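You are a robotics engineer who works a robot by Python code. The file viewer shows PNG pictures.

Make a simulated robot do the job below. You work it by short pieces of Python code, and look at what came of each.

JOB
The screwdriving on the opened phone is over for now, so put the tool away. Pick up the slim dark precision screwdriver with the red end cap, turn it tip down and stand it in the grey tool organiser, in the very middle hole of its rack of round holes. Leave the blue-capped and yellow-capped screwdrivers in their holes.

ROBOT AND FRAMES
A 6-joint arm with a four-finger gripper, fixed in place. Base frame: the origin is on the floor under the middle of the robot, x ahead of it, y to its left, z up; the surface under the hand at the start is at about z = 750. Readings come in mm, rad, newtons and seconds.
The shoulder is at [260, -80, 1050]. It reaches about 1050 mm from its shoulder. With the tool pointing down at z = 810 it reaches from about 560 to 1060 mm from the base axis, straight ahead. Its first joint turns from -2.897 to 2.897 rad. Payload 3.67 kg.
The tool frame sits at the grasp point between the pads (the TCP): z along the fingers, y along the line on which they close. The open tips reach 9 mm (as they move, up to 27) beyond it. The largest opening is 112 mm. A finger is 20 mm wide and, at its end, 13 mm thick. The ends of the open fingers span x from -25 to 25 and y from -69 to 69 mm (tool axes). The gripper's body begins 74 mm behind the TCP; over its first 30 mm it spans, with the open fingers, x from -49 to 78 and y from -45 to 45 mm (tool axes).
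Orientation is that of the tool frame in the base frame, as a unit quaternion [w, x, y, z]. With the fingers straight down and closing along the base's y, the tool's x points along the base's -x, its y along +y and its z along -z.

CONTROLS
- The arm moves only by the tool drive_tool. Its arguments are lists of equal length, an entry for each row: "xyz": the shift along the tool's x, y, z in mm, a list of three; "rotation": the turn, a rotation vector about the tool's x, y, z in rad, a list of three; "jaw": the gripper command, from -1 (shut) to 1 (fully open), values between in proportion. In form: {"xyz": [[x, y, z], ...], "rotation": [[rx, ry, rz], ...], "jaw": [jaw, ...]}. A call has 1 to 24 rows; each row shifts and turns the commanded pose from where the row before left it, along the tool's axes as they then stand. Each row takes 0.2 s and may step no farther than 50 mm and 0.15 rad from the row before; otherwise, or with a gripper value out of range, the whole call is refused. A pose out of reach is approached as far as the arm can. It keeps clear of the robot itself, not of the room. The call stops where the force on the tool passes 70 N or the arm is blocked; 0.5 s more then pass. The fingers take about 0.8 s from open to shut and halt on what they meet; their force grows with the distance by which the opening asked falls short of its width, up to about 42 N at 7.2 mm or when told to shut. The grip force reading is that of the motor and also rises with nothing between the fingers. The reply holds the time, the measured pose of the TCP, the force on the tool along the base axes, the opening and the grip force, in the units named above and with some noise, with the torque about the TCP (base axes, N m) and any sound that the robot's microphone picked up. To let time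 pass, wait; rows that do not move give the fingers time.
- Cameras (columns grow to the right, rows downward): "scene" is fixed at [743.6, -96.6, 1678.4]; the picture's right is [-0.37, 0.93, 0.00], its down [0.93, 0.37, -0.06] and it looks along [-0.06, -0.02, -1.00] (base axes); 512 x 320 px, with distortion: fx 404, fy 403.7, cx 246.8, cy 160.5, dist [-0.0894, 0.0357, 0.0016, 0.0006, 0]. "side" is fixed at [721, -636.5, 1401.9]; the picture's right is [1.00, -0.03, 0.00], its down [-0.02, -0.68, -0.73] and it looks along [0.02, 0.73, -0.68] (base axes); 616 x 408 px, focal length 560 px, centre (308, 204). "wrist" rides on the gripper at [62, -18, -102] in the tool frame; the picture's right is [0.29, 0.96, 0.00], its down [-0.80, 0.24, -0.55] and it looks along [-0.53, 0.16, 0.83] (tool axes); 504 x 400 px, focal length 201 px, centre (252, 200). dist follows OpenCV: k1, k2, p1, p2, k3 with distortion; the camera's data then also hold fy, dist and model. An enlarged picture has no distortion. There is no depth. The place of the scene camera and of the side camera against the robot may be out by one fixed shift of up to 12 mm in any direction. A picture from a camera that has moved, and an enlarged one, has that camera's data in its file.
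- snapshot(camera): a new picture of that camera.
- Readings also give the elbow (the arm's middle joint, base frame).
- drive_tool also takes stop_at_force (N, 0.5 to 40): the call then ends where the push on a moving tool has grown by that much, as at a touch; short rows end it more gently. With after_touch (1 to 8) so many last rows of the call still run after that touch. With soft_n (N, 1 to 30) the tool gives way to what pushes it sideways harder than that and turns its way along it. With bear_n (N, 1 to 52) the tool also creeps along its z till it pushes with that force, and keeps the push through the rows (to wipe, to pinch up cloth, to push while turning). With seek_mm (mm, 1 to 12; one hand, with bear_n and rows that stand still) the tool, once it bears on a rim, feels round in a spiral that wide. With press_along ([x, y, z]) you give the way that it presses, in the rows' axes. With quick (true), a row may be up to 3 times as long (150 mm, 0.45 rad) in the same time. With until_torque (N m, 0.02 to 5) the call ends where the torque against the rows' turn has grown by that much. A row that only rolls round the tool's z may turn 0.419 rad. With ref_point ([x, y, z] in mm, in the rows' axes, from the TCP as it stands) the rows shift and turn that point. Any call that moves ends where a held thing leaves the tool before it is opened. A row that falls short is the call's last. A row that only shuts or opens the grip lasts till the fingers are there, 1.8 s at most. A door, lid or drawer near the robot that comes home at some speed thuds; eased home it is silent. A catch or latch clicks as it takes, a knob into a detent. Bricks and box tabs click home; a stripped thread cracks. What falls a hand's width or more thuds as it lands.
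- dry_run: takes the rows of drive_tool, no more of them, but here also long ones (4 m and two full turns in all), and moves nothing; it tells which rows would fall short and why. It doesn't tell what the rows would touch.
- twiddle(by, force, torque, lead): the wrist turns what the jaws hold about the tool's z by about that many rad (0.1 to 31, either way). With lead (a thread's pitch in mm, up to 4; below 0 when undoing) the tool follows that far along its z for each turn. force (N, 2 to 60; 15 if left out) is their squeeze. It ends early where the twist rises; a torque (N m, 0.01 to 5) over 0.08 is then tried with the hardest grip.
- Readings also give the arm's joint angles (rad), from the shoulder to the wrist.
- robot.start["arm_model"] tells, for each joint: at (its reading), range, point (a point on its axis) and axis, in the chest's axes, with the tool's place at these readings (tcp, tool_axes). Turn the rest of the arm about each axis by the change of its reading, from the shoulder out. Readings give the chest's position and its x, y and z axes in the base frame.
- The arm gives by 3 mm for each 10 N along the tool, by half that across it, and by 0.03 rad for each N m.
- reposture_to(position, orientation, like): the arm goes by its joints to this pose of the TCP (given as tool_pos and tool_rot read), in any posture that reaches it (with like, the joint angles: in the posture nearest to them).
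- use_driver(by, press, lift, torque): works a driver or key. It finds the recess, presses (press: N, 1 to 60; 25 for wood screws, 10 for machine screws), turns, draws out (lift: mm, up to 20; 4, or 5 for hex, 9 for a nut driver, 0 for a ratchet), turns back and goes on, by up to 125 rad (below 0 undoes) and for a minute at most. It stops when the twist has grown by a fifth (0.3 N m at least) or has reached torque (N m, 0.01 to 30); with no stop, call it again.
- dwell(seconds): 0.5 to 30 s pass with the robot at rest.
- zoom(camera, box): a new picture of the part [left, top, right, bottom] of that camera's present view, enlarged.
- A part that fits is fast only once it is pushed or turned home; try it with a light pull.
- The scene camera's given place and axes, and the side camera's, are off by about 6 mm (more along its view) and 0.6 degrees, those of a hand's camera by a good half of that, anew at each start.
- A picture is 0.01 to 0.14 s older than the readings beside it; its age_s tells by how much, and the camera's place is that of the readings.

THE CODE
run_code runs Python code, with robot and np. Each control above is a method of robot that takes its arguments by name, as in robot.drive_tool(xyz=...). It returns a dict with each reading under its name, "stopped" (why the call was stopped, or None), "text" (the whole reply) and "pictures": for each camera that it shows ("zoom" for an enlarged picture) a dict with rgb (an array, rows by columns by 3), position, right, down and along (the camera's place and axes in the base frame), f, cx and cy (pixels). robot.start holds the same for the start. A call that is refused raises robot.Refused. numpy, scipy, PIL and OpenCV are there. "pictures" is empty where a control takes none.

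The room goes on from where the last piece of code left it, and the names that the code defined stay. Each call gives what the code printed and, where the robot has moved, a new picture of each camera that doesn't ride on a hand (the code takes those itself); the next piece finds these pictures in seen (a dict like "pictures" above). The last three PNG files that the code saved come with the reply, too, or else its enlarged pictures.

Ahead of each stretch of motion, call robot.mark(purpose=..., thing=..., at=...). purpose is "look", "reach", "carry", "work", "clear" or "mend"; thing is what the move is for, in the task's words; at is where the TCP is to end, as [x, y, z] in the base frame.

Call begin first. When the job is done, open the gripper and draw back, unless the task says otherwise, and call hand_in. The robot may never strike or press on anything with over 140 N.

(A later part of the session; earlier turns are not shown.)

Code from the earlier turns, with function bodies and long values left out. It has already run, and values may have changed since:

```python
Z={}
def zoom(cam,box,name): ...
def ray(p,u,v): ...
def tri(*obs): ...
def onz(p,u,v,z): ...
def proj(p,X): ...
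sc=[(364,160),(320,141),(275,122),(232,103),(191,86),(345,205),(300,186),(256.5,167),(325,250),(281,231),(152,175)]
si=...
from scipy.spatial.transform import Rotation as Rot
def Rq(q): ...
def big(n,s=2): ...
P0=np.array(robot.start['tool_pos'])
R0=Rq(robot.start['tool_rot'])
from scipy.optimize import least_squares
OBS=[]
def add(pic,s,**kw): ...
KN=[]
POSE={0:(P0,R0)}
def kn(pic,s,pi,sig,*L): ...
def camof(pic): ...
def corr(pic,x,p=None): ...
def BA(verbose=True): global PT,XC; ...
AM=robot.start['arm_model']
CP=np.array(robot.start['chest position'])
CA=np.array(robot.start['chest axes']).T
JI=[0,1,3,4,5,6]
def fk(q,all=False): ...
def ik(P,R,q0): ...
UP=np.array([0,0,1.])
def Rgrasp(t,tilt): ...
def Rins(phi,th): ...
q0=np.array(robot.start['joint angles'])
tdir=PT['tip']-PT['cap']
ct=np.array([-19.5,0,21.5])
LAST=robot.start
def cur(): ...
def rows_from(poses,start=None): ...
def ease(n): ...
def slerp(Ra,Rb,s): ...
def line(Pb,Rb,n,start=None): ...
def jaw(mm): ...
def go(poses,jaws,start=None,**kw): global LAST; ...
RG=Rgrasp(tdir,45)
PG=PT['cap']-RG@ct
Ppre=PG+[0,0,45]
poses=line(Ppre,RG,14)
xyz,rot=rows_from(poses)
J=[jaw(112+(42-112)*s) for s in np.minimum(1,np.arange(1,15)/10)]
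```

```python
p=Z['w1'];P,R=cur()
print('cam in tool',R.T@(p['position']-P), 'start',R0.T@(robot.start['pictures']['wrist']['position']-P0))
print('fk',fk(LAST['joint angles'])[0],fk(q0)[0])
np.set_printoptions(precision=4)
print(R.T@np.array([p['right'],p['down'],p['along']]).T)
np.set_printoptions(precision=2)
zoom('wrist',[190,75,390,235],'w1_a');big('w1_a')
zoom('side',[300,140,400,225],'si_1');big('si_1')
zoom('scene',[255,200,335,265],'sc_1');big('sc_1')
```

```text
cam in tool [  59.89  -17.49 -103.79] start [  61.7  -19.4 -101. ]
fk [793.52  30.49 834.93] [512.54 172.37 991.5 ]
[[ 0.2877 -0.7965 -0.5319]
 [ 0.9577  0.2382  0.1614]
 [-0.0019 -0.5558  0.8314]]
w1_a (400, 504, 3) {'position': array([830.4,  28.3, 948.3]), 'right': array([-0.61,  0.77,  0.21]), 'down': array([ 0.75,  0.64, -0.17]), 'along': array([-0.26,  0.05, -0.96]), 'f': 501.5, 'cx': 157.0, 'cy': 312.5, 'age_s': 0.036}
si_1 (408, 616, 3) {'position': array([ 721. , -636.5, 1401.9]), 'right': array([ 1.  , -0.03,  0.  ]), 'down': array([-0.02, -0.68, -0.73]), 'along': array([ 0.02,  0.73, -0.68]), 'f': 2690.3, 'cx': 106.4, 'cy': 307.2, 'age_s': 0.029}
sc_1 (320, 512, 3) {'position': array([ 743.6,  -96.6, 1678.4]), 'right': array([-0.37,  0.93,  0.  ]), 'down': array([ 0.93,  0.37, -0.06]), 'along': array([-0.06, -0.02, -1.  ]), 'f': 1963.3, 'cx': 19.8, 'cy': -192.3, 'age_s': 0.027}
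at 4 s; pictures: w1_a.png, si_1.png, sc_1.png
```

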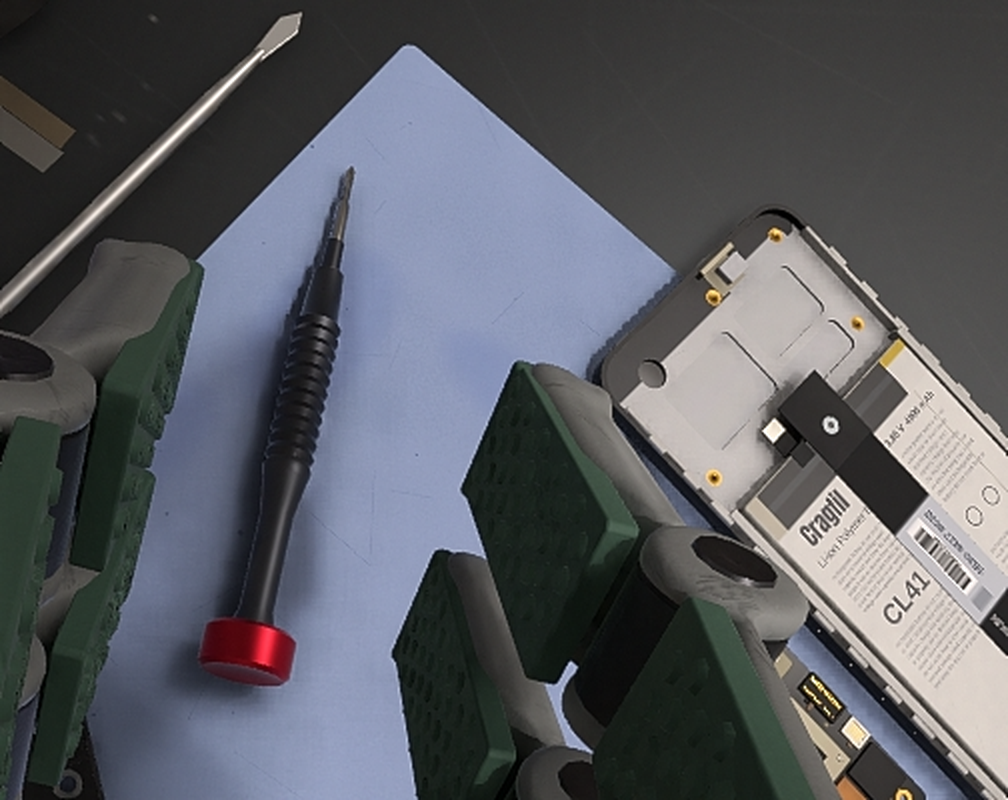

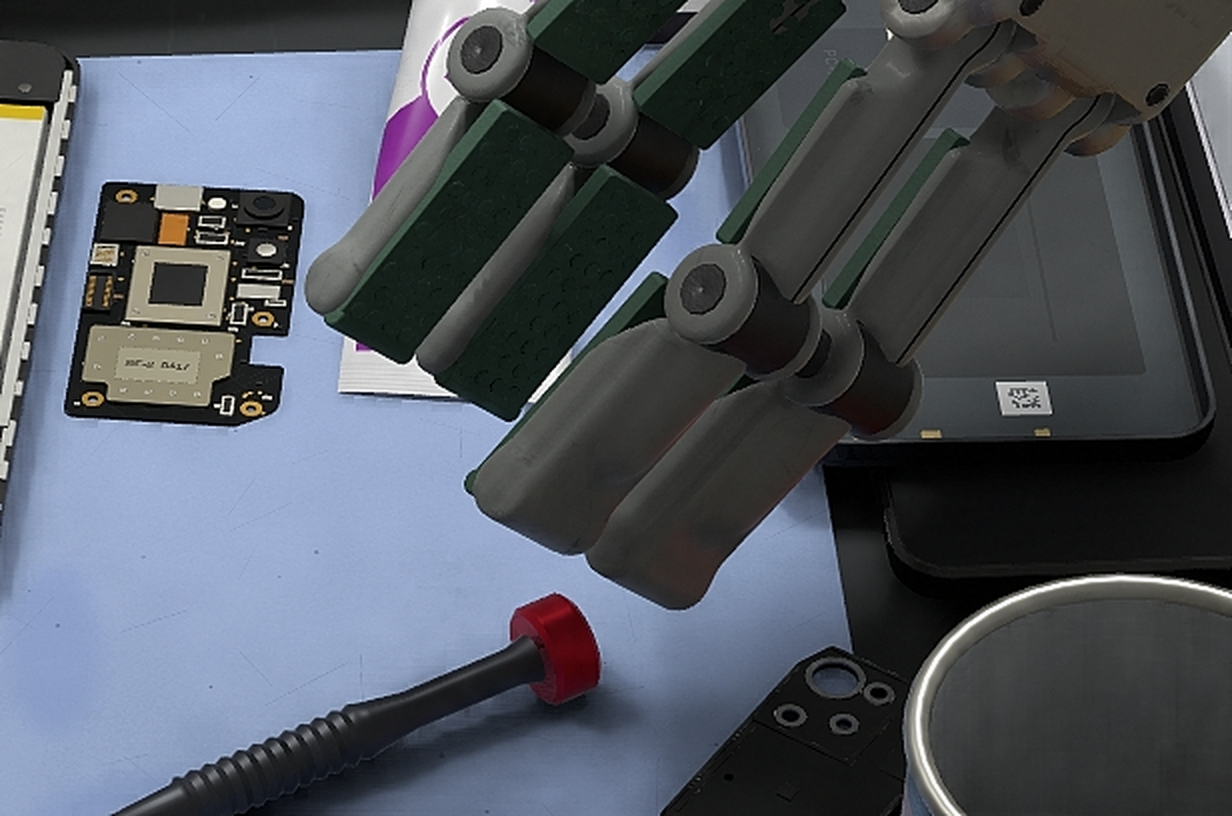

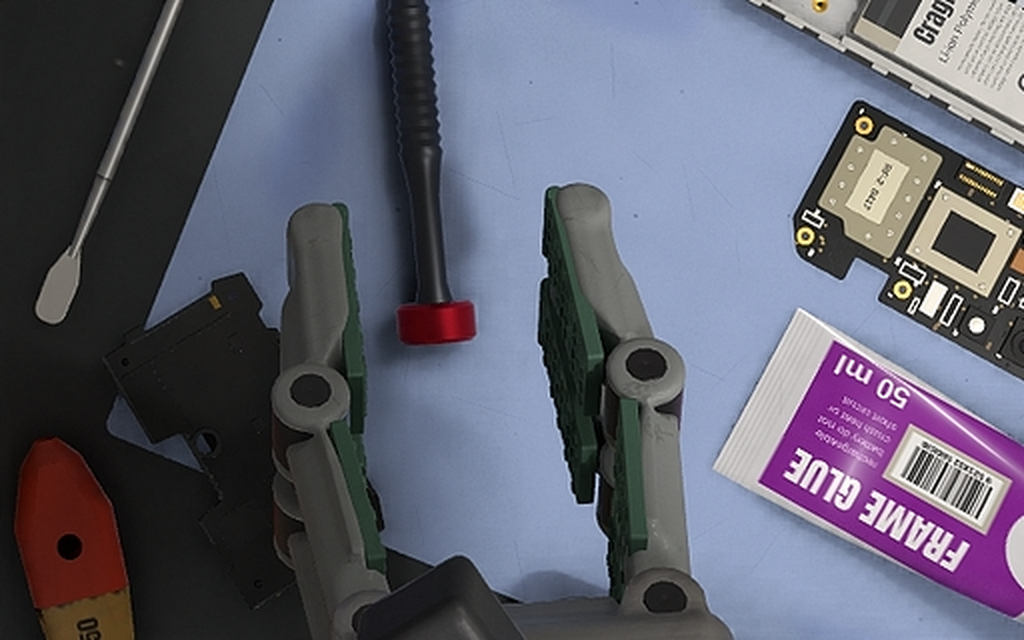

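```python
add('w1_a',2,s1=(775,235),s2=(858,323),s3=(713,297),s4=(714,478),dot=(831,425),tip=(351,168),collar=(335,240),cap=(248,651),d1=(416,455),d2=(263,242),d3=(312,147))
add('si_1',2,d1=(316,552),b1=(92,400),b2=(126,196),b3=(251,408),b4=(263,318),cap=(555.5,648.5))
add('sc_1',2,b1=(864,125),b3=(805,236),b4=(903,289),cap=(437,323))
add('si_sd',1,d3=(57,360))
# points fixed to the tool: (name, pic, pose, u, v)
TOB=[];TPRI={}
def tadd(pic,s,pi,**kw):
    for k,(u,v) in kw.items(): TOB.append((k,pic,pi,(u+.5)/s,(v+.5)/s))
tadd('w1_a',2,1,R1=(516,361),R2=(461,492),R3=(435,549),R4=(391,657),L1=(205,266))
tadd('si_1',2,1,R1=(331,325),R2=(408,366),R3=(440,385),R4=(513,424),L1=(464,485))
tadd('sc_1',2,1,R1=(546,186),R2=(542,253),R3=(540,281),L1=(347,203))
for k,x in zip(['R1','R2','R3','R4'],[25,5,-5,-25]): TPRI[k]=(np.array([x,21,25.]),np.array([.5,1,5]))
TPRI['L1']=(np.array([25,-21,25.]),np.array([.5,1,5]))
WP={'w0_L':0,'w0_R':0,'w0_mat':0,'w0_org':0,'w1_a':1,'w1':1}
CAMPOS={0:np.array(Z['w0_L']['position']),1:np.array(Z['w1_a']['position'])}
MC=np.mean([POSE[i][1].T@np.array([Z[n]['right'],Z[n]['down'],Z[n]['along']]).T for n,i in (('w0_L',0),('w1_a',1))],0);MC=Rot.from_matrix(MC).as_matrix()
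TC=np.array([62,-18,-102.])
def tpose(i,x):
    d=x[21+6*i:27+6*i];return POSE[i][0]+d[:3],POSE[i][1]@Rot.from_rotvec(d[3:]/1000).as_matrix()
def cam(pic,x):
    if camof(pic)<2: return corr(pic,x)
    P,R=tpose(WP[pic],x);p=dict(Z[pic]);p['position']=P+R@TC;p['right'],p['down'],p['along']=(R@MC).T
    return corr(pic,x,p)
def BA2(show=()):
    global XC,PT,TP
    names=sorted({o[0] for o in OBS});names=[n for n in names if len({camof(o[1])*10+WP.get(o[1],0) for o in OBS if o[0]==n})>1]
    X0=[tri(*[(Z[p],u,v) for k,p,u,v in OBS if k==n])[0] for n in names]
    idx={n:i for i,n in enumerate(names)};tn=sorted(TPRI);ti={n:i for i,n in enumerate(tn)}
    n0=21+6*len(POSE);n1=n0+3*len(names)
    sig=np.array([4,4,7,7,7,7]*2+[2,2,3,4,4,4]+[5,5,5]+[1.1,1.1,1.1,2,2,2]*len(POSE))
    O=[o for o in OBS if o[0] in idx]
    pics={o[1] for o in O}|{k[0] for k in KN}|{k[1] for k in TOB}
    def f(x):
        C={p:cam(p,x) for p in pics};TPs={i:tpose(i,x) for i in POSE}
        X=x[n0:n1].reshape(-1,3);T=x[n1:].reshape(-1,3);r=[x[:n0]/sig]
        for k,p,u,v in O: r.append((proj(C[p],X[idx[k]])-[u,v])/0.6)
        for k,p,pi,u,v in TOB: r.append((proj(C[p],TPs[pi][0]+TPs[pi][1]@T[ti[k]])-[u,v])/1.0)
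        for p,u,v,t,pi,s in KN: r.append((proj(C[p],TPs[pi][0]+TPs[pi][1]@t)-[u,v])/s)
        for k in tn: r.append((T[ti[k]]-TPRI[k][0])/TPRI[k][1])
        for i in CAMPOS: r.append((TPs[i][0]+TPs[i][1]@TC-CAMPOS[i])/1.0)
        zs=np.array([X[idx['h%d'%i]][2] for i in range(11)]);r.append((zs-zs.mean())/0.3)
        return np.concatenate(r)
    s=least_squares(f,np.r_[np.zeros(n0),np.ravel(X0),np.ravel([TPRI[k][0] for k in tn])],loss='soft_l1')
    XC=s.x[:n0];PT={n:s.x[n0:n1].reshape(-1,3)[i] for n,i in idx.items()};TP={n:s.x[n1:].reshape(-1,3)[i] for n,i in ti.items()}
    print(XC.reshape(-1,3).round(1).tolist());print('rms',np.sqrt(np.mean(s.fun**2)))
    for n in show: print(n,PT[n])
    for n in tn: print(n,TP[n])
    res=s.fun[n0:n0+2*(len(O)+len(TOB))].reshape(-1,2)
    print([(o[:2],r.round(1)) for o,r in zip(O+TOB,res) if np.abs(r).max()>2])
BA2(['cap','tip','collar','d1','d3','g1','g2','b1','h7','blue','o3'])
P1,R1=tpose(1,XC);print(P1, 'corner',P1+R1@TP['R4'],'cap in tool',R1.T@(PT['cap']-P1))
```

```text
[[2.0, -1.6, 5.3], [6.4, 5.4, -1.6], [-0.2, 0.8, 4.0], [0.2, 1.4, 0.3], [-0.3, 1.7, 0.2], [-5.7, 1.7, -0.8], [-4.9, 2.4, -7.3], [0.3, -1.2, -0.4], [0.6, -0.9, -0.0], [1.2, 1.4, -0.1], [-1.2, 0.3, -0.8]]
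rms 0.519779325169084
cap [792.49  32.89 759.9 ]
tip [692.27 -16.98 753.02]
collar [709.94  -8.44 754.81]
d1 [751.    32.55 783.62]
d3 [693.11 -26.85 750.8 ]
g1 [758.96 110.33 752.2 ]
g2 [800.75 105.42 751.76]
b1 [714.07 109.32 751.79]
h7 [ 877.36 -258.05  831.65]
blue [ 880.65 -283.55  868.75]
o3 [ 914.25 -314.67  874.13]
L1 [ 24.69 -21.16  27.55]
R1 [24.97 21.33 27.27]
R2 [ 4.9  21.11 26.7 ]
R3 [-4.92 21.06 26.87]
R4 [-25.25  21.3   26.89]
[(('d1', 'w1_a'), array([-5.4,  0.5]))]
[795.88  31.63 832.48] corner [785.34  50.25 795.65] cap in tool [-49.64   2.51  53.  ]
at 4 s; pictures: none, as the robot has not moved
```

```python
OBS[:]=[o for o in OBS if o[0]!='d1']
BA2(['cap','tip','collar','d3','g1','g2','b1','h7'])
P1,R1=tpose(1,XC)
th=np.array([*(PT['tip']-PT['cap'])[:2],0]);th/=np.linalg.norm(th)
print('yaw error',np.degrees(np.arcsin(th@R1[:,1])))
corner=P1+R1@np.array([-25,0,27.])
want=PT['cap']-0.3*th-7.7*UP
d=want-corner;print(d)
assert abs(d[2]+43.5)<1.5 and np.linalg.norm(d[:2])<5
PG2=P1+d
dxy=np.array([d[0],d[1],0])
fr=[.15,.35,.55,.72,.85,.94,1]
poses=[(P1+dxy*min(1,s/0.7)+UP*d[2]*s,R1) for s in fr]
robot.mark(purpose='reach',thing='slim dark precision screwdriver with the red end cap',at=PG2.tolist())
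go(poses,jaw(33),start=(P1,R1),stop_at_force=5)
POSE[2]=cur()
zoom('wrist',[190,90,340,240],'w2_a');big('w2_a')
zoom('side',[300,165,380,235],'si_2');big('si_2')
zoom('scene',[255,200,335,265],'sc_2');big('sc_2')
```

```text
[[2.2, -1.6, 5.2], [6.4, 5.0, -1.4], [-0.1, 0.9, 3.7], [0.0, 1.4, 0.5], [-0.2, 1.7, 0.2], [-5.7, 1.5, -0.8], [-5.0, 2.5, -7.1], [0.3, -1.2, -0.4], [0.6, -0.7, -0.0], [1.1, 1.4, -0.1], [-1.1, 0.1, -0.8]]
rms 0.41990156659385214
cap [792.52  32.85 759.83]
tip [692.26 -17.02 752.97]
collar [709.94  -8.47 754.74]
d3 [693.1  -26.89 750.73]
g1 [759.   110.29 752.13]
g2 [800.8  105.37 751.68]
b1 [714.1  109.28 751.73]
h7 [ 877.39 -258.18  831.61]
L1 [ 24.68 -21.18  27.54]
R1 [24.97 21.29 27.21]
R2 [ 4.89 21.08 26.68]
R3 [-4.94 21.05 26.88]
R4 [-25.28  21.28  26.9 ]
[]
yaw error -0.1673390442796214
[ -1.71   1.95 -43.56]
time_s: 6.1
tool_pos: [792.0, 35.2, 791.4]
tool_rot: [-0.373, -0.21, 0.899, -0.087]
wrist_force: [-0.4, 0.2, 0.1]
wrist_torque: [0.04, 0.03, 0.02]
finger_gap: 32.5
gripper_force: 0.1
joint angles: [-0.368, 1.14, 0.0, 1.201, -0.063, 1.581, -0.065]
elbow: [632.6, 64.8, 1190.6]
joints allow a turn about the tool's z of: [2.967, -2.793]
chest position: [261.5, 1.3, 1048.4]
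chest axes: [[1.0, 0.0, -0.0019], [0.0, 1.0, -0.0003], [0.0019, 0.0003, 1.0]]
w2_a (400, 504, 3) {'position': array([827.7,  29.9, 906.6]), 'right': array([-0.6 ,  0.77,  0.2 ]), 'down': array([ 0.75,  0.64, -0.17]), 'along': array([-0.26,  0.05, -0.96]), 'f': 534.9, 'cx': 217.3, 'cy': 293.3, 'age_s': 0.016}
si_2 (408, 616, 3) {'position': array([ 721. , -636.5, 1401.9]), 'right': array([ 1.  , -0.03,  0.  ]), 'down': array([-0.02, -0.68, -0.73]), 'along': array([ 0.02,  0.73, -0.68]), 'f': 3266.8, 'cx': 121.5, 'cy': 227.3, 'age_s': 0.042}
sc_2 (320, 512, 3) {'position': array([ 743.6,  -96.6, 1678.4]), 'right': array([-0.37,  0.93,  0.  ]), 'down': array([ 0.93,  0.37, -0.06]), 'along': array([-0.06, -0.02, -1.  ]), 'f': 1963.3, 'cx': 19.8, 'cy': -192.3, 'age_s': 0.04}
at 6 s; pictures: scene, side, w2_a.png, si_2.png, sc_2.png
```

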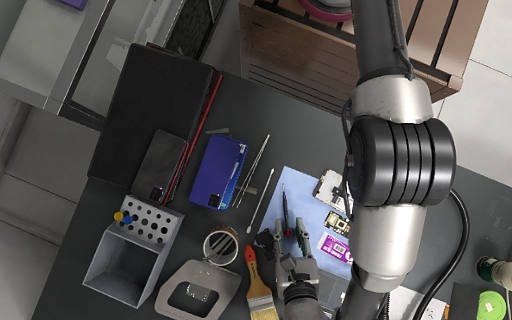

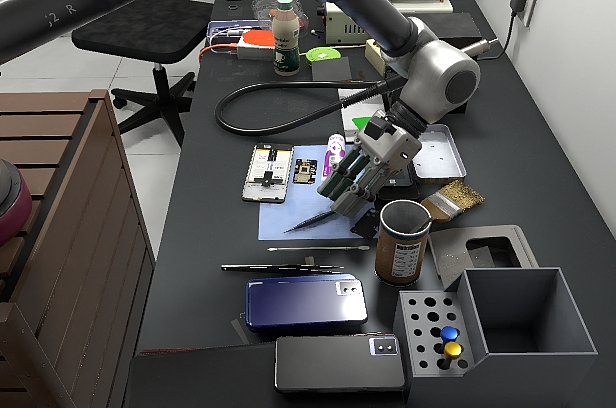

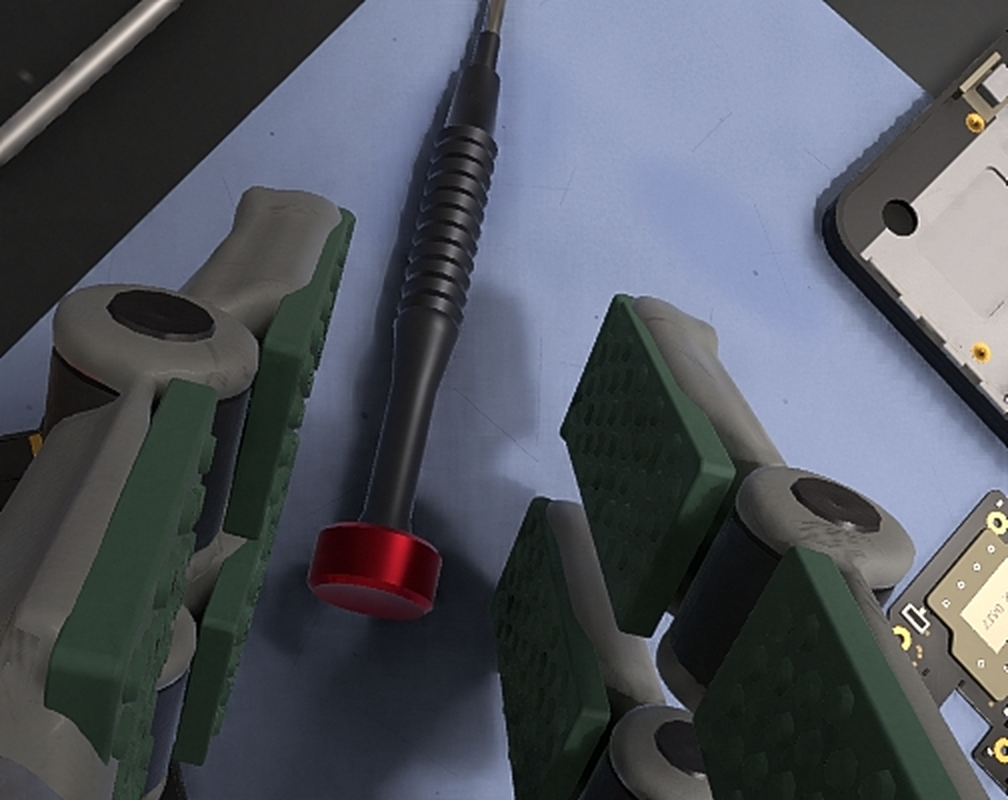

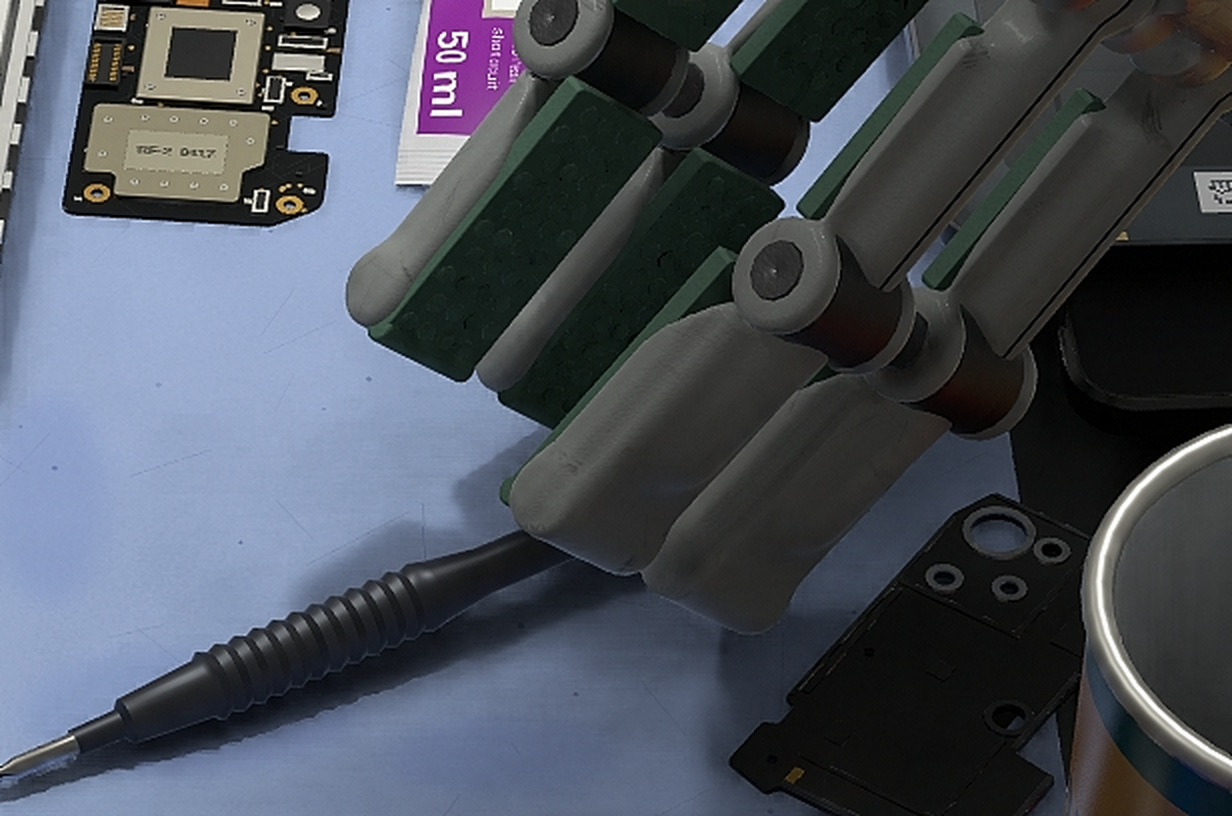

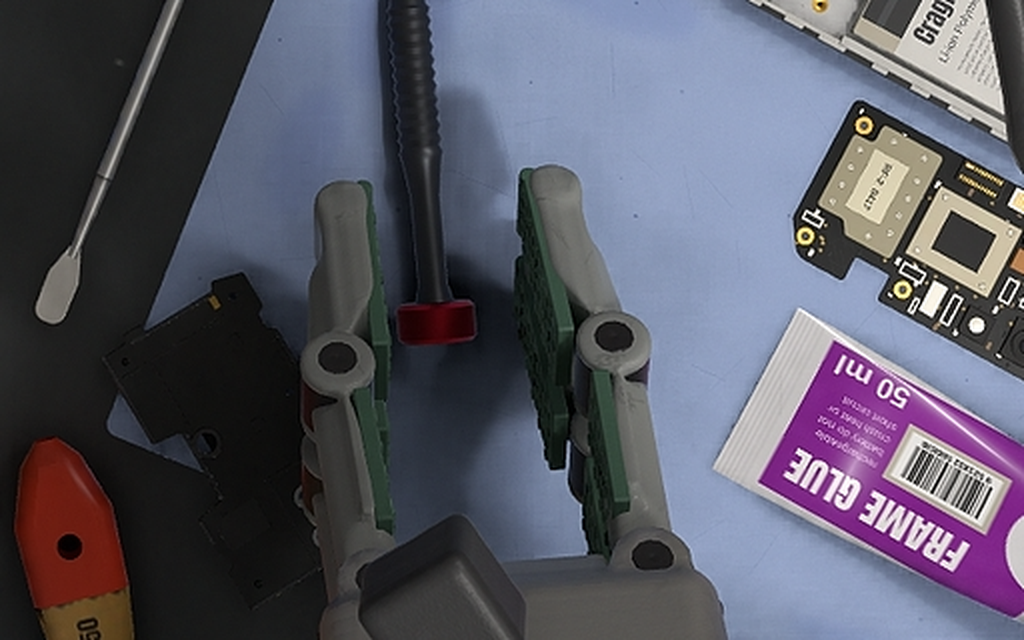

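```python
WP['w2_a']=2;CAMPOS[2]=np.array(Z['w2_a']['position'])
add('w2_a',2,s3=(975,122),s4=(981,352),collar=(490,34),cap=(374,570),d4=(755,273),d2=(271,133),d3=(394,39),b1=(997,522))
add('w1_a',2,d4=(416,455))
add('si_2',2,d4=(54,467),b1=(96,192),b3=(289,204),b4=(304,95))
tadd('w2_a',2,2,Q1=(616,292),Q2=(559,436),Q3=(533,496),Q4=(491,611),M1=(357,217))
tadd('si_2',2,2,Q1=(372,338),Q2=(463,385),Q3=(502,405),M1=(498,498))
tadd('sc_2',2,2,Q1=(519,169),M1=(372,181))
for k,x in zip(['Q1','Q2','Q3','Q4'],[25,5,-5,-25]): TPRI[k]=(np.array([x,16.3,27.]),np.array([.5,.7,.7]))
TPRI['M1']=(np.array([25,-16.3,27.]),np.array([.5,.7,.7]))
BA2(['cap','tip','collar','d3','d4','g1','g2','b1','h7'])
P2,R2=tpose(2,XC);print(P2,'corner',P2+R2@np.array([-25,0,27.]),'cap in tool',R2.T@(PT['cap']-P2))
```

```text
[[2.5, -1.6, 5.4], [5.8, 3.6, -0.8], [-0.1, 0.8, 3.6], [-0.5, 2.5, 0.0], [-0.3, 1.7, 0.1], [-6.0, 1.3, -0.7], [-5.7, 3.0, -6.9], [0.5, -1.5, -0.4], [1.0, -1.2, 0.1], [0.9, 1.2, 0.1], [0.0, -0.2, -0.6], [1.0, -0.4, -0.7], [-3.0, 0.8, -0.7]]
rms 8.561242265723163
cap [792.53  32.34 760.5 ]
tip [692.42 -17.38 753.44]
collar [710.03  -8.86 755.41]
d3 [693.34 -27.07 750.9 ]
d4 [707.74  50.07 751.22]
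g1 [759.17 109.76 752.63]
g2 [800.94 104.84 752.22]
b1 [714.3  108.79 752.28]
h7 [ 877.22 -258.41  832.38]
L1 [ 24.7  -21.27  27.35]
M1 [ 24.46 -16.57  27.49]
Q1 [25.26 16.57 26.95]
Q2 [ 4.87 16.67 27.01]
Q3 [-4.8  16.64 27.05]
Q4 [-25.02  16.88  26.85]
R1 [24.99 21.15 26.94]
R2 [ 4.92 20.92 26.42]
R3 [-4.91 20.92 26.66]
R4 [-25.27  21.15  26.66]
[(('d2', 'w1_a'), array([-78.8,   0.1])), (('collar', 'w2_a'), array([-2.3,  0.6])), (('d3', 'w2_a'), array([ 52., -99.])), (('d4', 'w1_a'), array([103.3, -30.3])), (('Q1', 'si_2'), array([2.2, 1.6])), (('M1', 'si_2'), array([-1.2, -2.4]))]
[792.97  34.84 790.72] corner [791.59  34.27 753.95] cap in tool [-20.35  -2.13  22.38]
at 6 s; pictures: none, as the robot has not moved
```

```python
OBS[:]=[o for o in OBS if not(o[0]=='d2' or o[:2] in (('d3','w2_a'),('d4','w1_a')))]
add('w1_a',2,d2=(263,242));add('w2_a',2,d2=(394,39))
BA2(['cap','tip','collar','d2','d3','d4','g1','g2','b1','h7'])
P2,R2=tpose(2,XC);print(P2,'corner',P2+R2@np.array([-25,0,27.]),'cap in tool',R2.T@(PT['cap']-P2))
c=cam('w2_a',XC)
print('cap from wrist only',R2.T@(onz(c,374.5/2,570.5/2,PT['cap'][2])-P2), 'dia',np.linalg.norm(onz(c,311/2,556/2,PT['cap'][2])-onz(c,439/2,582/2,PT['cap'][2])))
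```

```text
[[2.3, -1.5, 6.2], [6.2, 3.5, -0.7], [-0.2, 0.5, 3.9], [-1.5, 2.4, 0.5], [-0.2, 1.7, 0.0], [-6.3, 0.8, -1.1], [-5.6, 3.3, -6.4], [0.5, -1.5, -0.5], [1.0, -0.6, 0.1], [0.9, 1.0, 0.0], [-1.0, 0.6, -0.2], [0.9, -0.3, -0.5], [-0.6, -0.6, -1.4]]
rms 0.4846424339392568
cap [792.45  32.33 760.47]
tip [692.34 -17.42 753.55]
collar [709.95  -8.89 755.43]
d2 [717.43 -21.43 748.65]
d3 [693.17 -27.27 751.33]
d4 [707.62  49.94 751.35]
g1 [759.09 109.67 752.61]
g2 [800.84 104.75 752.19]
b1 [714.22 108.68 752.32]
h7 [ 877.06 -258.31  832.58]
L1 [ 24.76 -21.26  27.16]
M1 [ 24.43 -16.58  27.67]
Q1 [25.26 16.58 27.  ]
Q2 [ 4.83 16.69 27.12]
Q3 [-4.85 16.64 27.15]
Q4 [-25.03  16.88  26.83]
R1 [25.03 21.16 26.86]
R2 [ 4.97 20.94 26.32]
R3 [-4.87 20.92 26.54]
R4 [-25.22  21.16  26.55]
[(('Q1', 'si_2'), array([2.2, 1.5])), (('M1', 'si_2'), array([-1. , -2.2]))]
[792.93  34.92 790.89] corner [791.62  34.34 754.12] cap in tool [-20.41  -2.16  22.61]
cap from wrist only [-20.36  -2.08  22.66] dia 18.412473354818864
at 6 s; pictures: none, as the robot has not moved
```

```python
robot.mark(purpose='reach',thing='slim dark precision screwdriver with the red end cap',at=(P2+R2@np.array([-1,-2.1,1.])).tolist())
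LAST=robot.drive_tool(xyz=[[-1,-2.1,1.0],[0,0,0],[0,0,0]],rotation=[[0,0,0]]*3,jaw=[jaw(28),jaw(12.2),jaw(12.2)])
print(LAST['text'])
zoom('wrist',[190,70,340,240],'w3_a');big('w3_a')
zoom('scene',[255,200,335,265],'sc_3');big('sc_3')
```

```text
time_s: 6.9
tool_pos: [793.3, 33.5, 789.0]
tool_rot: [-0.373, -0.21, 0.9, -0.086]
wrist_force: [1.4, 1.3, 0.4]
mean force: [0.11, -0.11, 0.05]
wrist_torque: [0.02, 0.03, -0.01]
finger_gap: 17.9
gripper_force: 24.4
joint angles: [-0.365, 1.145, 0.0, 1.197, -0.065, 1.583, -0.068]
elbow: [634.9, 60.0, 1189.9]
joints allow a turn about the tool's z of: [2.967, -2.793]
chest position: [261.4, 1.3, 1048.5]
chest axes: [[1.0, 0.0, -0.0018], [0.0, 1.0, -0.0003], [0.0018, 0.0003, 1.0]]
w3_a (400, 504, 3) {'position': array([828. ,  29.2, 904.6]), 'right': array([-0.61,  0.77,  0.2 ]), 'down': array([ 0.75,  0.64, -0.17]), 'along': array([-0.27,  0.05, -0.96]), 'f': 472.0, 'cx': 221.4, 'cy': 305.9, 'age_s': 0.046}
sc_3 (320, 512, 3) {'position': array([ 743.6,  -96.6, 1678.4]), 'right': array([-0.37,  0.93,  0.  ]), 'down': array([ 0.93,  0.37, -0.06]), 'along': array([-0.06, -0.02, -1.  ]), 'f': 1963.3, 'cx': 19.8, 'cy': -192.3, 'age_s': 0.037}
at 7 s; pictures: scene, side, w3_a.png, sc_3.png
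```

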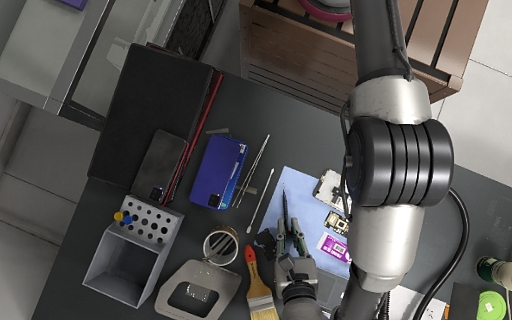

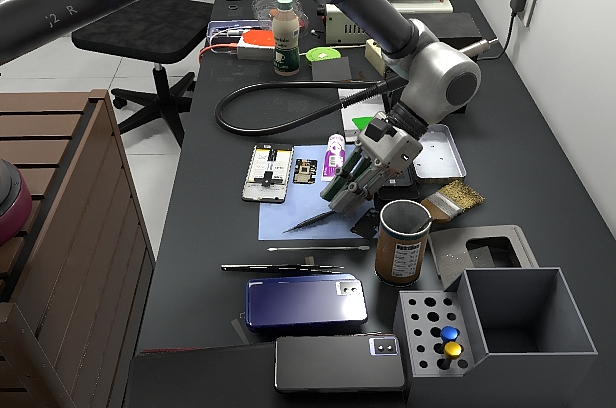

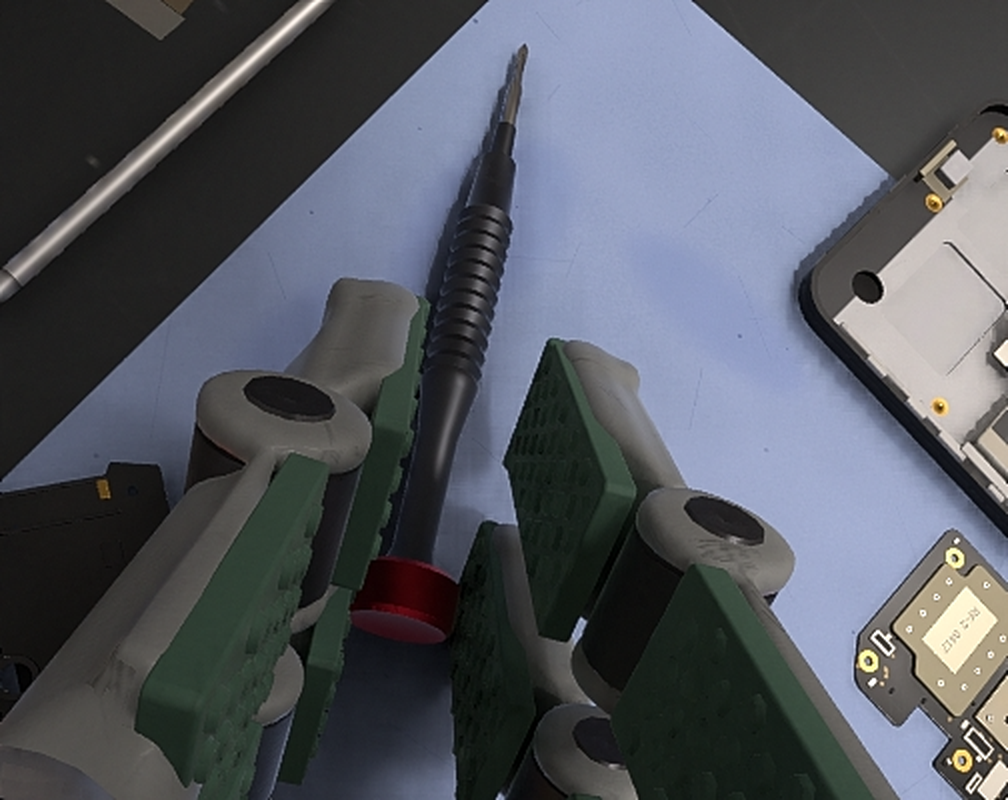

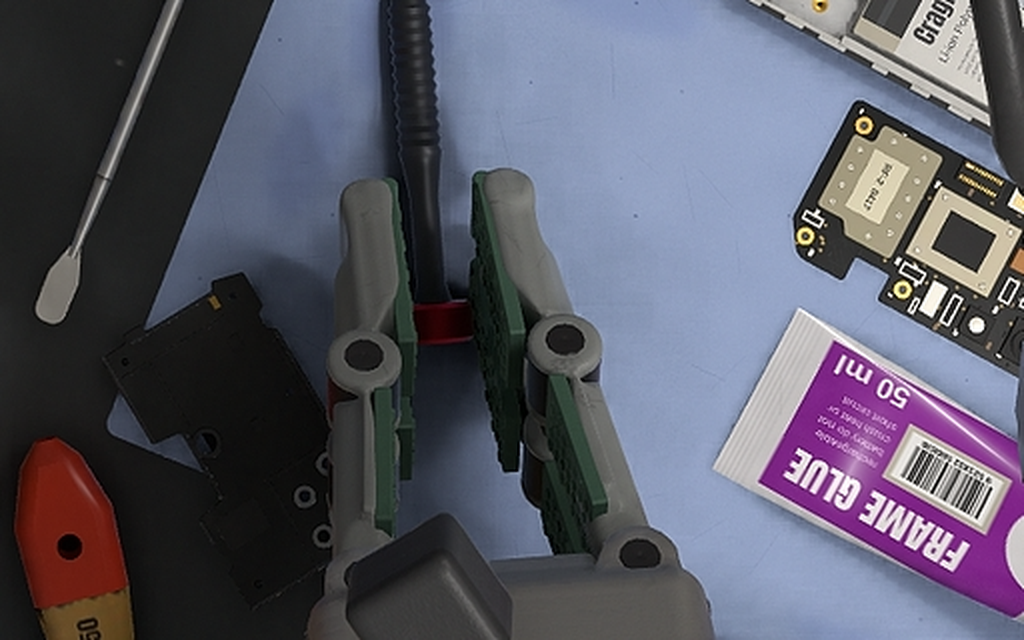

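```python
POSE[3]=cur();WP['w3_a']=3;CAMPOS[3]=np.array(Z['w3_a']['position'])
add('w3_a',2,s1=(1000,135),s3=(933,202),s4=(939,406),d4=(739,336),d2=(421,130),d3=(476,20),b1=(954,557),b3=(868,660),b4=(962,760),tip=(525,45),collar=(507,125))
BA2(['cap','tip'])
P3,R3=tpose(3,XC)
CAPT=R3.T@(PT['cap']-P3);TIPT=R3.T@(PT['tip']-P3);print(CAPT,TIPT,np.linalg.norm(TIPT-CAPT))
HOLD=jaw(12.2)
robot.mark(purpose='carry',thing='slim dark precision screwdriver with the red end cap',at=(P3+60*UP).tolist())
go(line(P3+60*UP,R3,5,start=(P3,R3)),HOLD,start=(P3,R3))
zoom('wrist',[190,70,340,240],'w4_a');big('w4_a')
zoom('side',[270,140,390,235],'si_4');big('si_4')
```

```text
[[2.4, -1.5, 6.3], [6.2, 3.6, -0.7], [-0.3, 0.5, 3.9], [-1.4, 2.4, 0.6], [-0.3, 1.8, 0.0], [-5.8, 1.3, -1.2], [-5.7, 3.5, -6.7], [0.5, -1.4, -0.6], [0.7, -0.6, 0.3], [0.8, 1.3, -0.2], [-0.8, 0.3, 0.1], [0.9, -0.0, -0.8], [-0.6, -0.8, -1.3], [0.8, -0.7, 0.6], [-0.1, 0.8, -0.9]]
rms 0.4985577299672377
cap [792.37  32.61 760.17]
tip [692.2  -17.07 753.23]
L1 [ 24.75 -21.27  27.18]
M1 [ 24.43 -16.58  27.66]
Q1 [25.27 16.58 26.99]
Q2 [ 4.85 16.7  27.1 ]
Q3 [-4.84 16.65 27.14]
Q4 [-25.03  16.89  26.84]
R1 [25.03 21.16 26.86]
R2 [ 4.97 20.95 26.34]
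R3 [-4.86 20.93 26.56]
R4 [-25.22  21.17  26.57]
[(('Q1', 'si_2'), array([2.3, 1.6])), (('M1', 'si_2'), array([-1. , -2.1]))]
[-19.65   0.48  21.92] [ 54.44   0.22 105.95] 112.02451354182296
time_s: 8.4
tool_pos: [794.0, 33.2, 850.0]
tool_rot: [-0.373, -0.21, 0.9, -0.086]
wrist_force: [-0.2, 0.7, 0.1]
wrist_torque: [0.02, -0.01, -0.01]
finger_gap: 17.9
gripper_force: 24.6
joint angles: [-0.365, 1.047, 0.0, 1.225, -0.065, 1.653, -0.072]
elbow: [621.6, 58.2, 1224.5]
joints allow a turn about the tool's z of: [2.967, -2.793]
chest position: [261.4, 1.3, 1048.5]
chest axes: [[1.0, 0.0, -0.0019], [0.0, 1.0, -0.0003], [0.0019, 0.0003, 1.0]]
w4_a (400, 504, 3) {'position': array([828.5,  28.7, 964.2]), 'right': array([-0.61,  0.77,  0.21]), 'down': array([ 0.75,  0.64, -0.17]), 'along': array([-0.26,  0.05, -0.96]), 'f': 472.0, 'cx': 221.4, 'cy': 305.9, 'age_s': 0.029}
si_4 (408, 616, 3) {'position': array([ 721. , -636.5, 1401.9]), 'right': array([ 1.  , -0.03,  0.  ]), 'down': array([-0.02, -0.68, -0.73]), 'along': array([ 0.02,  0.73, -0.68]), 'f': 2407.1, 'cx': 213.5, 'cy': 274.9, 'age_s': 0.022}
at 8 s; pictures: scene, side, w4_a.png, si_4.png
```

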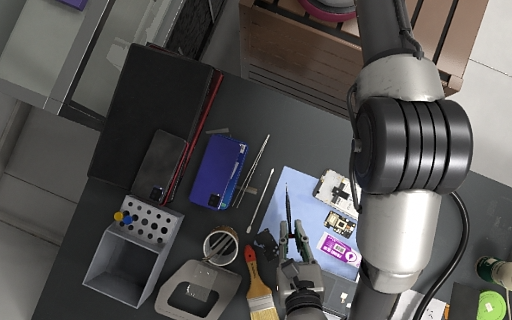

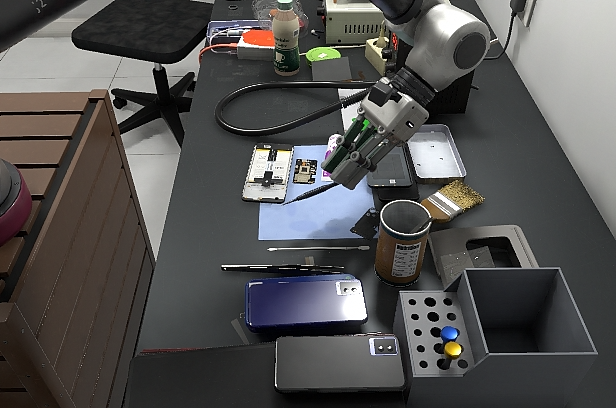

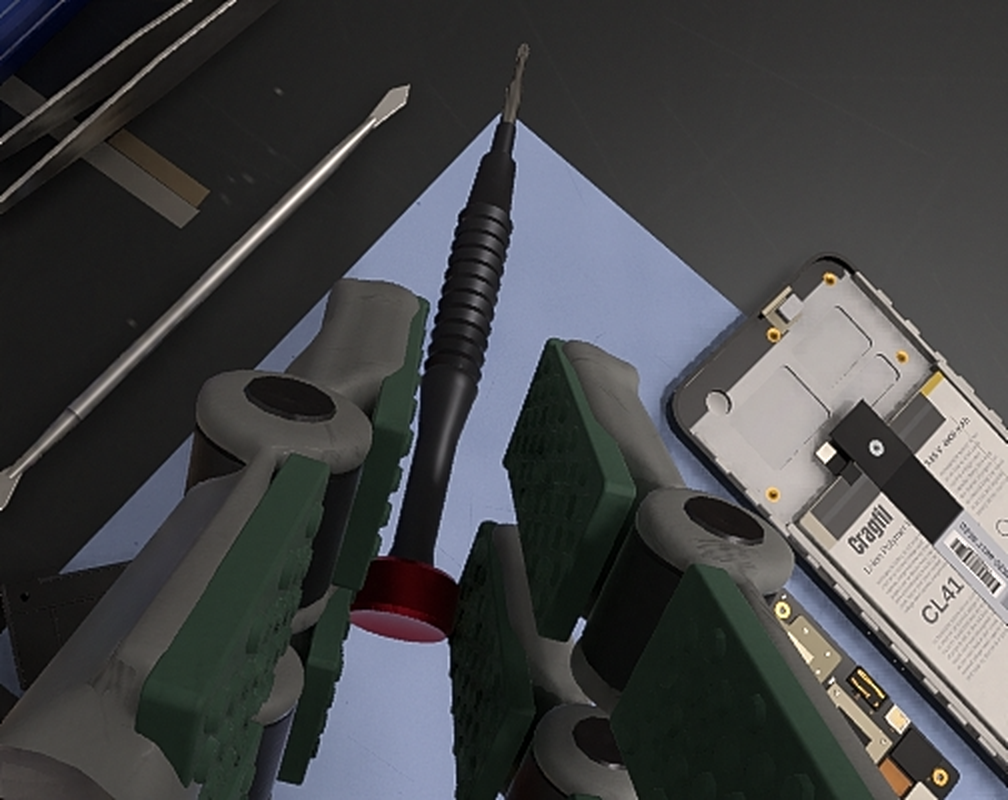

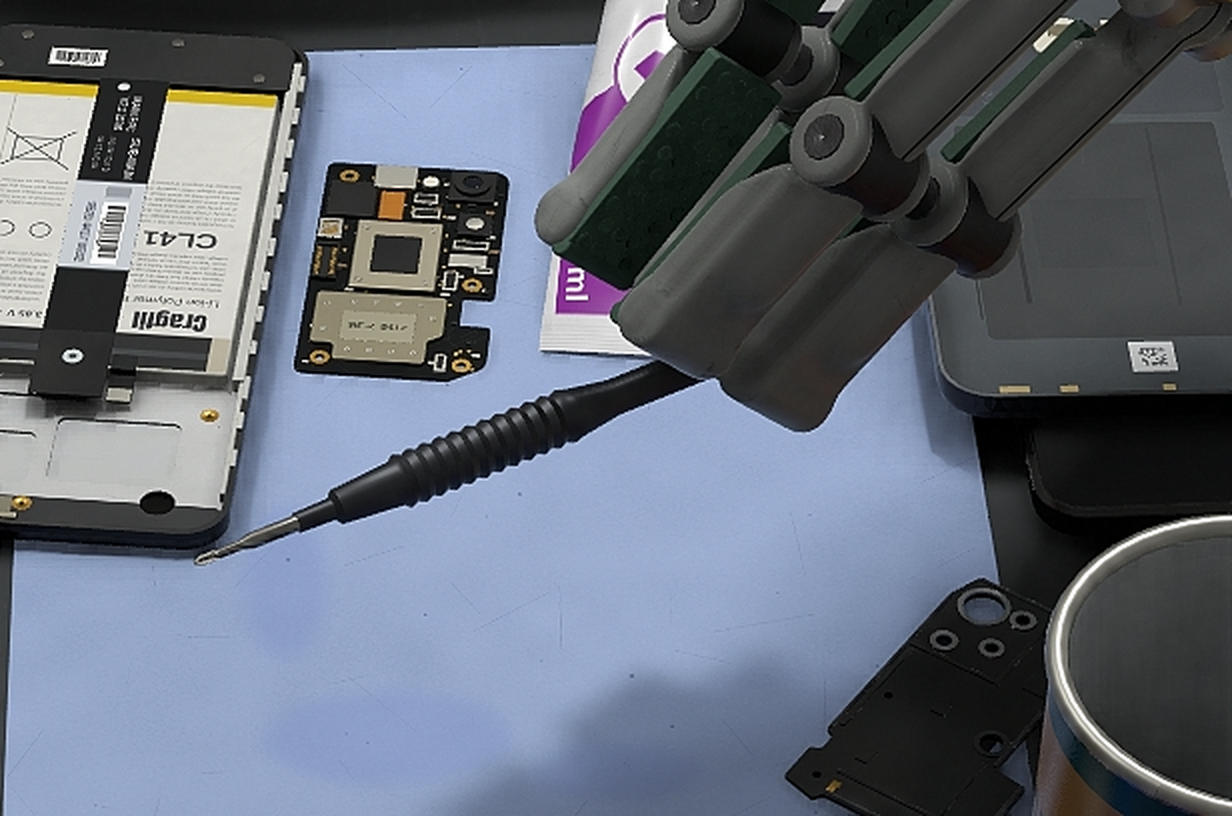

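```python
POSE[4]=cur();WP['w4_a']=4;CAMPOS[4]=np.array(Z['w4_a']['position'])
add('w4_a',2,s1=(828,280),s2=(902,357),s3=(773,335),s4=(773,494),dot=(876,447),b1=(782,609),b2=(967,776))
AX=(TIPT-CAPT)/np.linalg.norm(TIPT-CAPT);TH=np.degrees(np.arctan2(AX[2],AX[0]));print(TH)
P4=(POSE[4][0]+(CAMPOS[4]-POSE[4][1]@TC)+P3+60*UP)/3;R4=POSE[4][1]
can=tri((cam('sc_org',XC),363,173),(cam('si_org',XC),240,66))[0];print('can',can)
print('tweezer tip',tri((cam('sc_org',XC),327,196),(cam('si_org',XC),296,68)))
def plan(phi,n=24,verbose=True):
    RI=Rins(phi,TH);PI=PT['h7']+18*UP-RI@TIPT
    c1=P4+np.array([0,-10,130]);c2=PI+np.array([-25,70,65])
    poses=[];q=np.array(LAST['joint angles'])
    w=np.minimum(1,np.minimum(np.arange(n)+.7,n-np.arange(n)-.5)/4.5);S=np.cumsum(w)/w.sum()
    for s in S:
        p=(1-s)**3*P4+3*s*(1-s)**2*c1+3*s*s*(1-s)*c2+s**3*PI;r=slerp(R4,RI,s)
        q,e=ik(p,r,q);poses.append((p,r))
        if verbose: print(p,'tip',p+r@TIPT,q,round(e,2))
    return poses,PI,RI
poses,PI,RI=plan(65)
xyz,rot=rows_from(poses,(P4,R4));print(np.linalg.norm(xyz,axis=1).max(),np.linalg.norm(rot,axis=1).max())
print(robot.dry_run(xyz=xyz,rotation=rot,jaw=[HOLD]*24)['text'])
```

```text
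48.59493538893378
can [863.46 -93.37 860.62]
tweezer tip (array([ 895.84, -118.01,  881.81]), [1.3787606840483861, 1.3787606840483784])
[794.4   32.59 852.33] tip [692.49 -16.42 814.88] [-0.36  1.05  0.    1.22 -0.06  1.65 -0.06] 0.0
[794.49  31.67 859.64] tip [692.58 -15.29 819.66] [-0.36  1.02  0.    1.24 -0.06  1.63 -0.03] 0.0
[794.82  29.46 870.89] tip [693.17 -14.31 826.85] [-0.36  0.98  0.    1.27 -0.06  1.6   0.02] 0.0
[795.65  25.03 885.57] tip [694.86 -14.52 835.92] [-0.35  0.93  0.    1.32 -0.07  1.56  0.09] 0.0
[797.2   17.59 902.27] tip [698.23 -17.07 845.77] [-0.34  0.87  0.    1.37 -0.08  1.51  0.17] 0.0
[799.29   8.14 917.67] tip [702.98 -21.97 854.38] [-0.33  0.81  0.    1.41 -0.09  1.46  0.24] 0.0
[801.88  -3.11 931.74] tip [709.04 -29.05 861.77] [-0.32  0.76  0.    1.46 -0.12  1.41  0.32] 0.0
[804.91 -15.93 944.45] tip [716.31 -38.13 868.  ] [-0.3   0.71  0.    1.5  -0.14  1.36  0.4 ] 0.0
[808.33 -30.1  955.78] tip [724.69 -49.03 873.11] [-0.29  0.67  0.    1.55 -0.17  1.31  0.48] 0.0
[812.09 -45.38 965.69] tip [734.08 -61.55 877.13] [-0.27  0.63  0.    1.59 -0.2   1.25  0.56] 0.0
[816.14 -61.56 974.16] tip [744.37 -75.5  880.11] [-0.25  0.59  0.    1.63 -0.24  1.19  0.65] 0.0
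[820.43 -78.4  981.15] tip [755.44 -90.68 882.07] [-0.23  0.56  0.    1.67 -0.29  1.13  0.73] 0.0
[824.9  -95.69 986.63] tip [ 767.16 -106.88  883.05] [-0.21  0.53  0.    1.71 -0.34  1.07  0.83] 0.0
[ 829.52 -113.19  990.58] tip [ 779.4  -123.89  883.05] [-0.19  0.51  0.    1.75 -0.4   1.01  0.93] 0.0
[ 834.22 -130.69  992.97] tip [ 792.03 -141.48  882.09] [-0.17  0.49  0.    1.79 -0.46  0.95  1.05] 0.0
[ 838.96 -147.95  993.76] tip [ 804.91 -159.44  880.19] [-0.15  0.47  0.    1.84 -0.54  0.89  1.17] 0.0
[ 843.68 -164.75  992.93] tip [ 817.89 -177.52  877.34] [-0.13  0.47  0.    1.88 -0.63  0.83  1.31] 0.0
[ 848.33 -180.86  990.45] tip [ 830.84 -195.5   873.53] [-0.11  0.46  0.    1.92 -0.74  0.78  1.47] 0.0
[ 852.87 -196.07  986.28] tip [ 843.62 -213.11  868.75] [-0.08  0.47  0.    1.96 -0.86  0.73  1.65] 0.0
[ 857.24 -210.13  980.41] tip [ 856.07 -230.11  862.98] [-0.06  0.48  0.    2.   -1.    0.7   1.85] 0.0
[ 860.49 -220.14  974.64] tip [ 865.45 -242.75  857.79] [-0.04  0.49  0.    2.02 -1.12  0.69  2.01] 0.0
[ 862.72 -226.73  969.86] tip [ 871.94 -251.39  853.69] [-0.03  0.5   0.    2.04 -1.2   0.68  2.13] 0.0
[ 864.01 -230.43  966.73] tip [ 875.74 -256.39  851.07] [-0.02  0.51  0.    2.04 -1.25  0.69  2.2 ] 0.0
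[ 864.44 -231.63  965.65] tip [ 877.   -258.03  850.17] [-0.02  0.51  0.    2.05 -1.27  0.69  2.23] 0.0
18.735270859202604 0.10502458610735523
every row is in reach
at 8 s; pictures: scene, side
```

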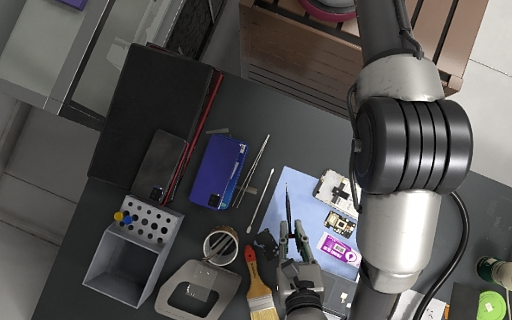

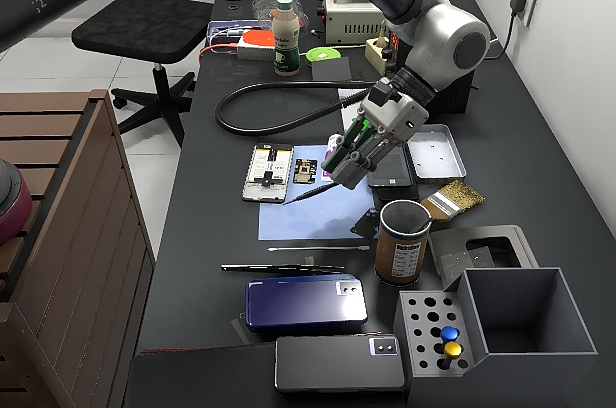

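```python
robot.mark(purpose='carry',thing='slim dark precision screwdriver with the red end cap',at=PI.tolist())
go(poses,HOLD,start=(P4,R4))
POSE[5]=cur()
Z['w5']=robot.snapshot(camera='wrist')['pictures']['wrist']
zoom('wrist',[190,70,340,240],'w5_a');big('w5_a')
zoom('wrist',[215,30,325,130],'w5_b');big('w5_b')
zoom('side',[390,255,490,385],'si_5');big('si_5')
```

```text
time_s: 13.7
tool_pos: [862.7, -231.2, 966.5]
tool_rot: [0.3, 0.501, 0.789, -0.191]
wrist_force: [1.3, 0.8, 0.1]
wrist_torque: [0.04, 0.02, -0.01]
finger_gap: 17.9
gripper_force: 24.0
joint angles: [-0.019, 0.504, 0.0, 2.059, -1.283, 0.684, 2.236]
elbow: [497.9, -75.1, 1402.9]
joints allow a turn about the tool's z of: [0.698, -5.236]
chest position: [262.6, -1.3, 1048.9]
chest axes: [[1.0, 0.0, -0.0017], [0.0, 1.0, 0.0005], [0.0017, -0.0005, 1.0]]
w5_a (400, 504, 3) {'position': array([ 799. , -137.4, 1000.6]), 'right': array([ 0.77,  0.6 , -0.19]), 'down': array([ 0.32, -0.1 ,  0.94]), 'along': array([ 0.55, -0.79, -0.27]), 'f': 472.0, 'cx': 221.4, 'cy': 305.9, 'age_s': 0.029}
w5_b (400, 504, 3) {'position': array([ 799. , -137.4, 1000.6]), 'right': array([ 0.77,  0.6 , -0.19]), 'down': array([ 0.32, -0.1 ,  0.94]), 'along': array([ 0.55, -0.79, -0.27]), 'f': 802.4, 'cx': 180.0, 'cy': 680.0, 'age_s': 0.029}
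si_5 (408, 616, 3) {'position': array([ 721. , -636.5, 1401.9]), 'right': array([ 1.  , -0.03,  0.  ]), 'down': array([-0.02, -0.68, -0.73]), 'along': array([ 0.02,  0.73, -0.68]), 'f': 1759.1, 'cx': -106.3, 'cy': -160.1, 'age_s': 0.022}
at 14 s; pictures: scene, side, w5_a.png, w5_b.png, si_5.png
```

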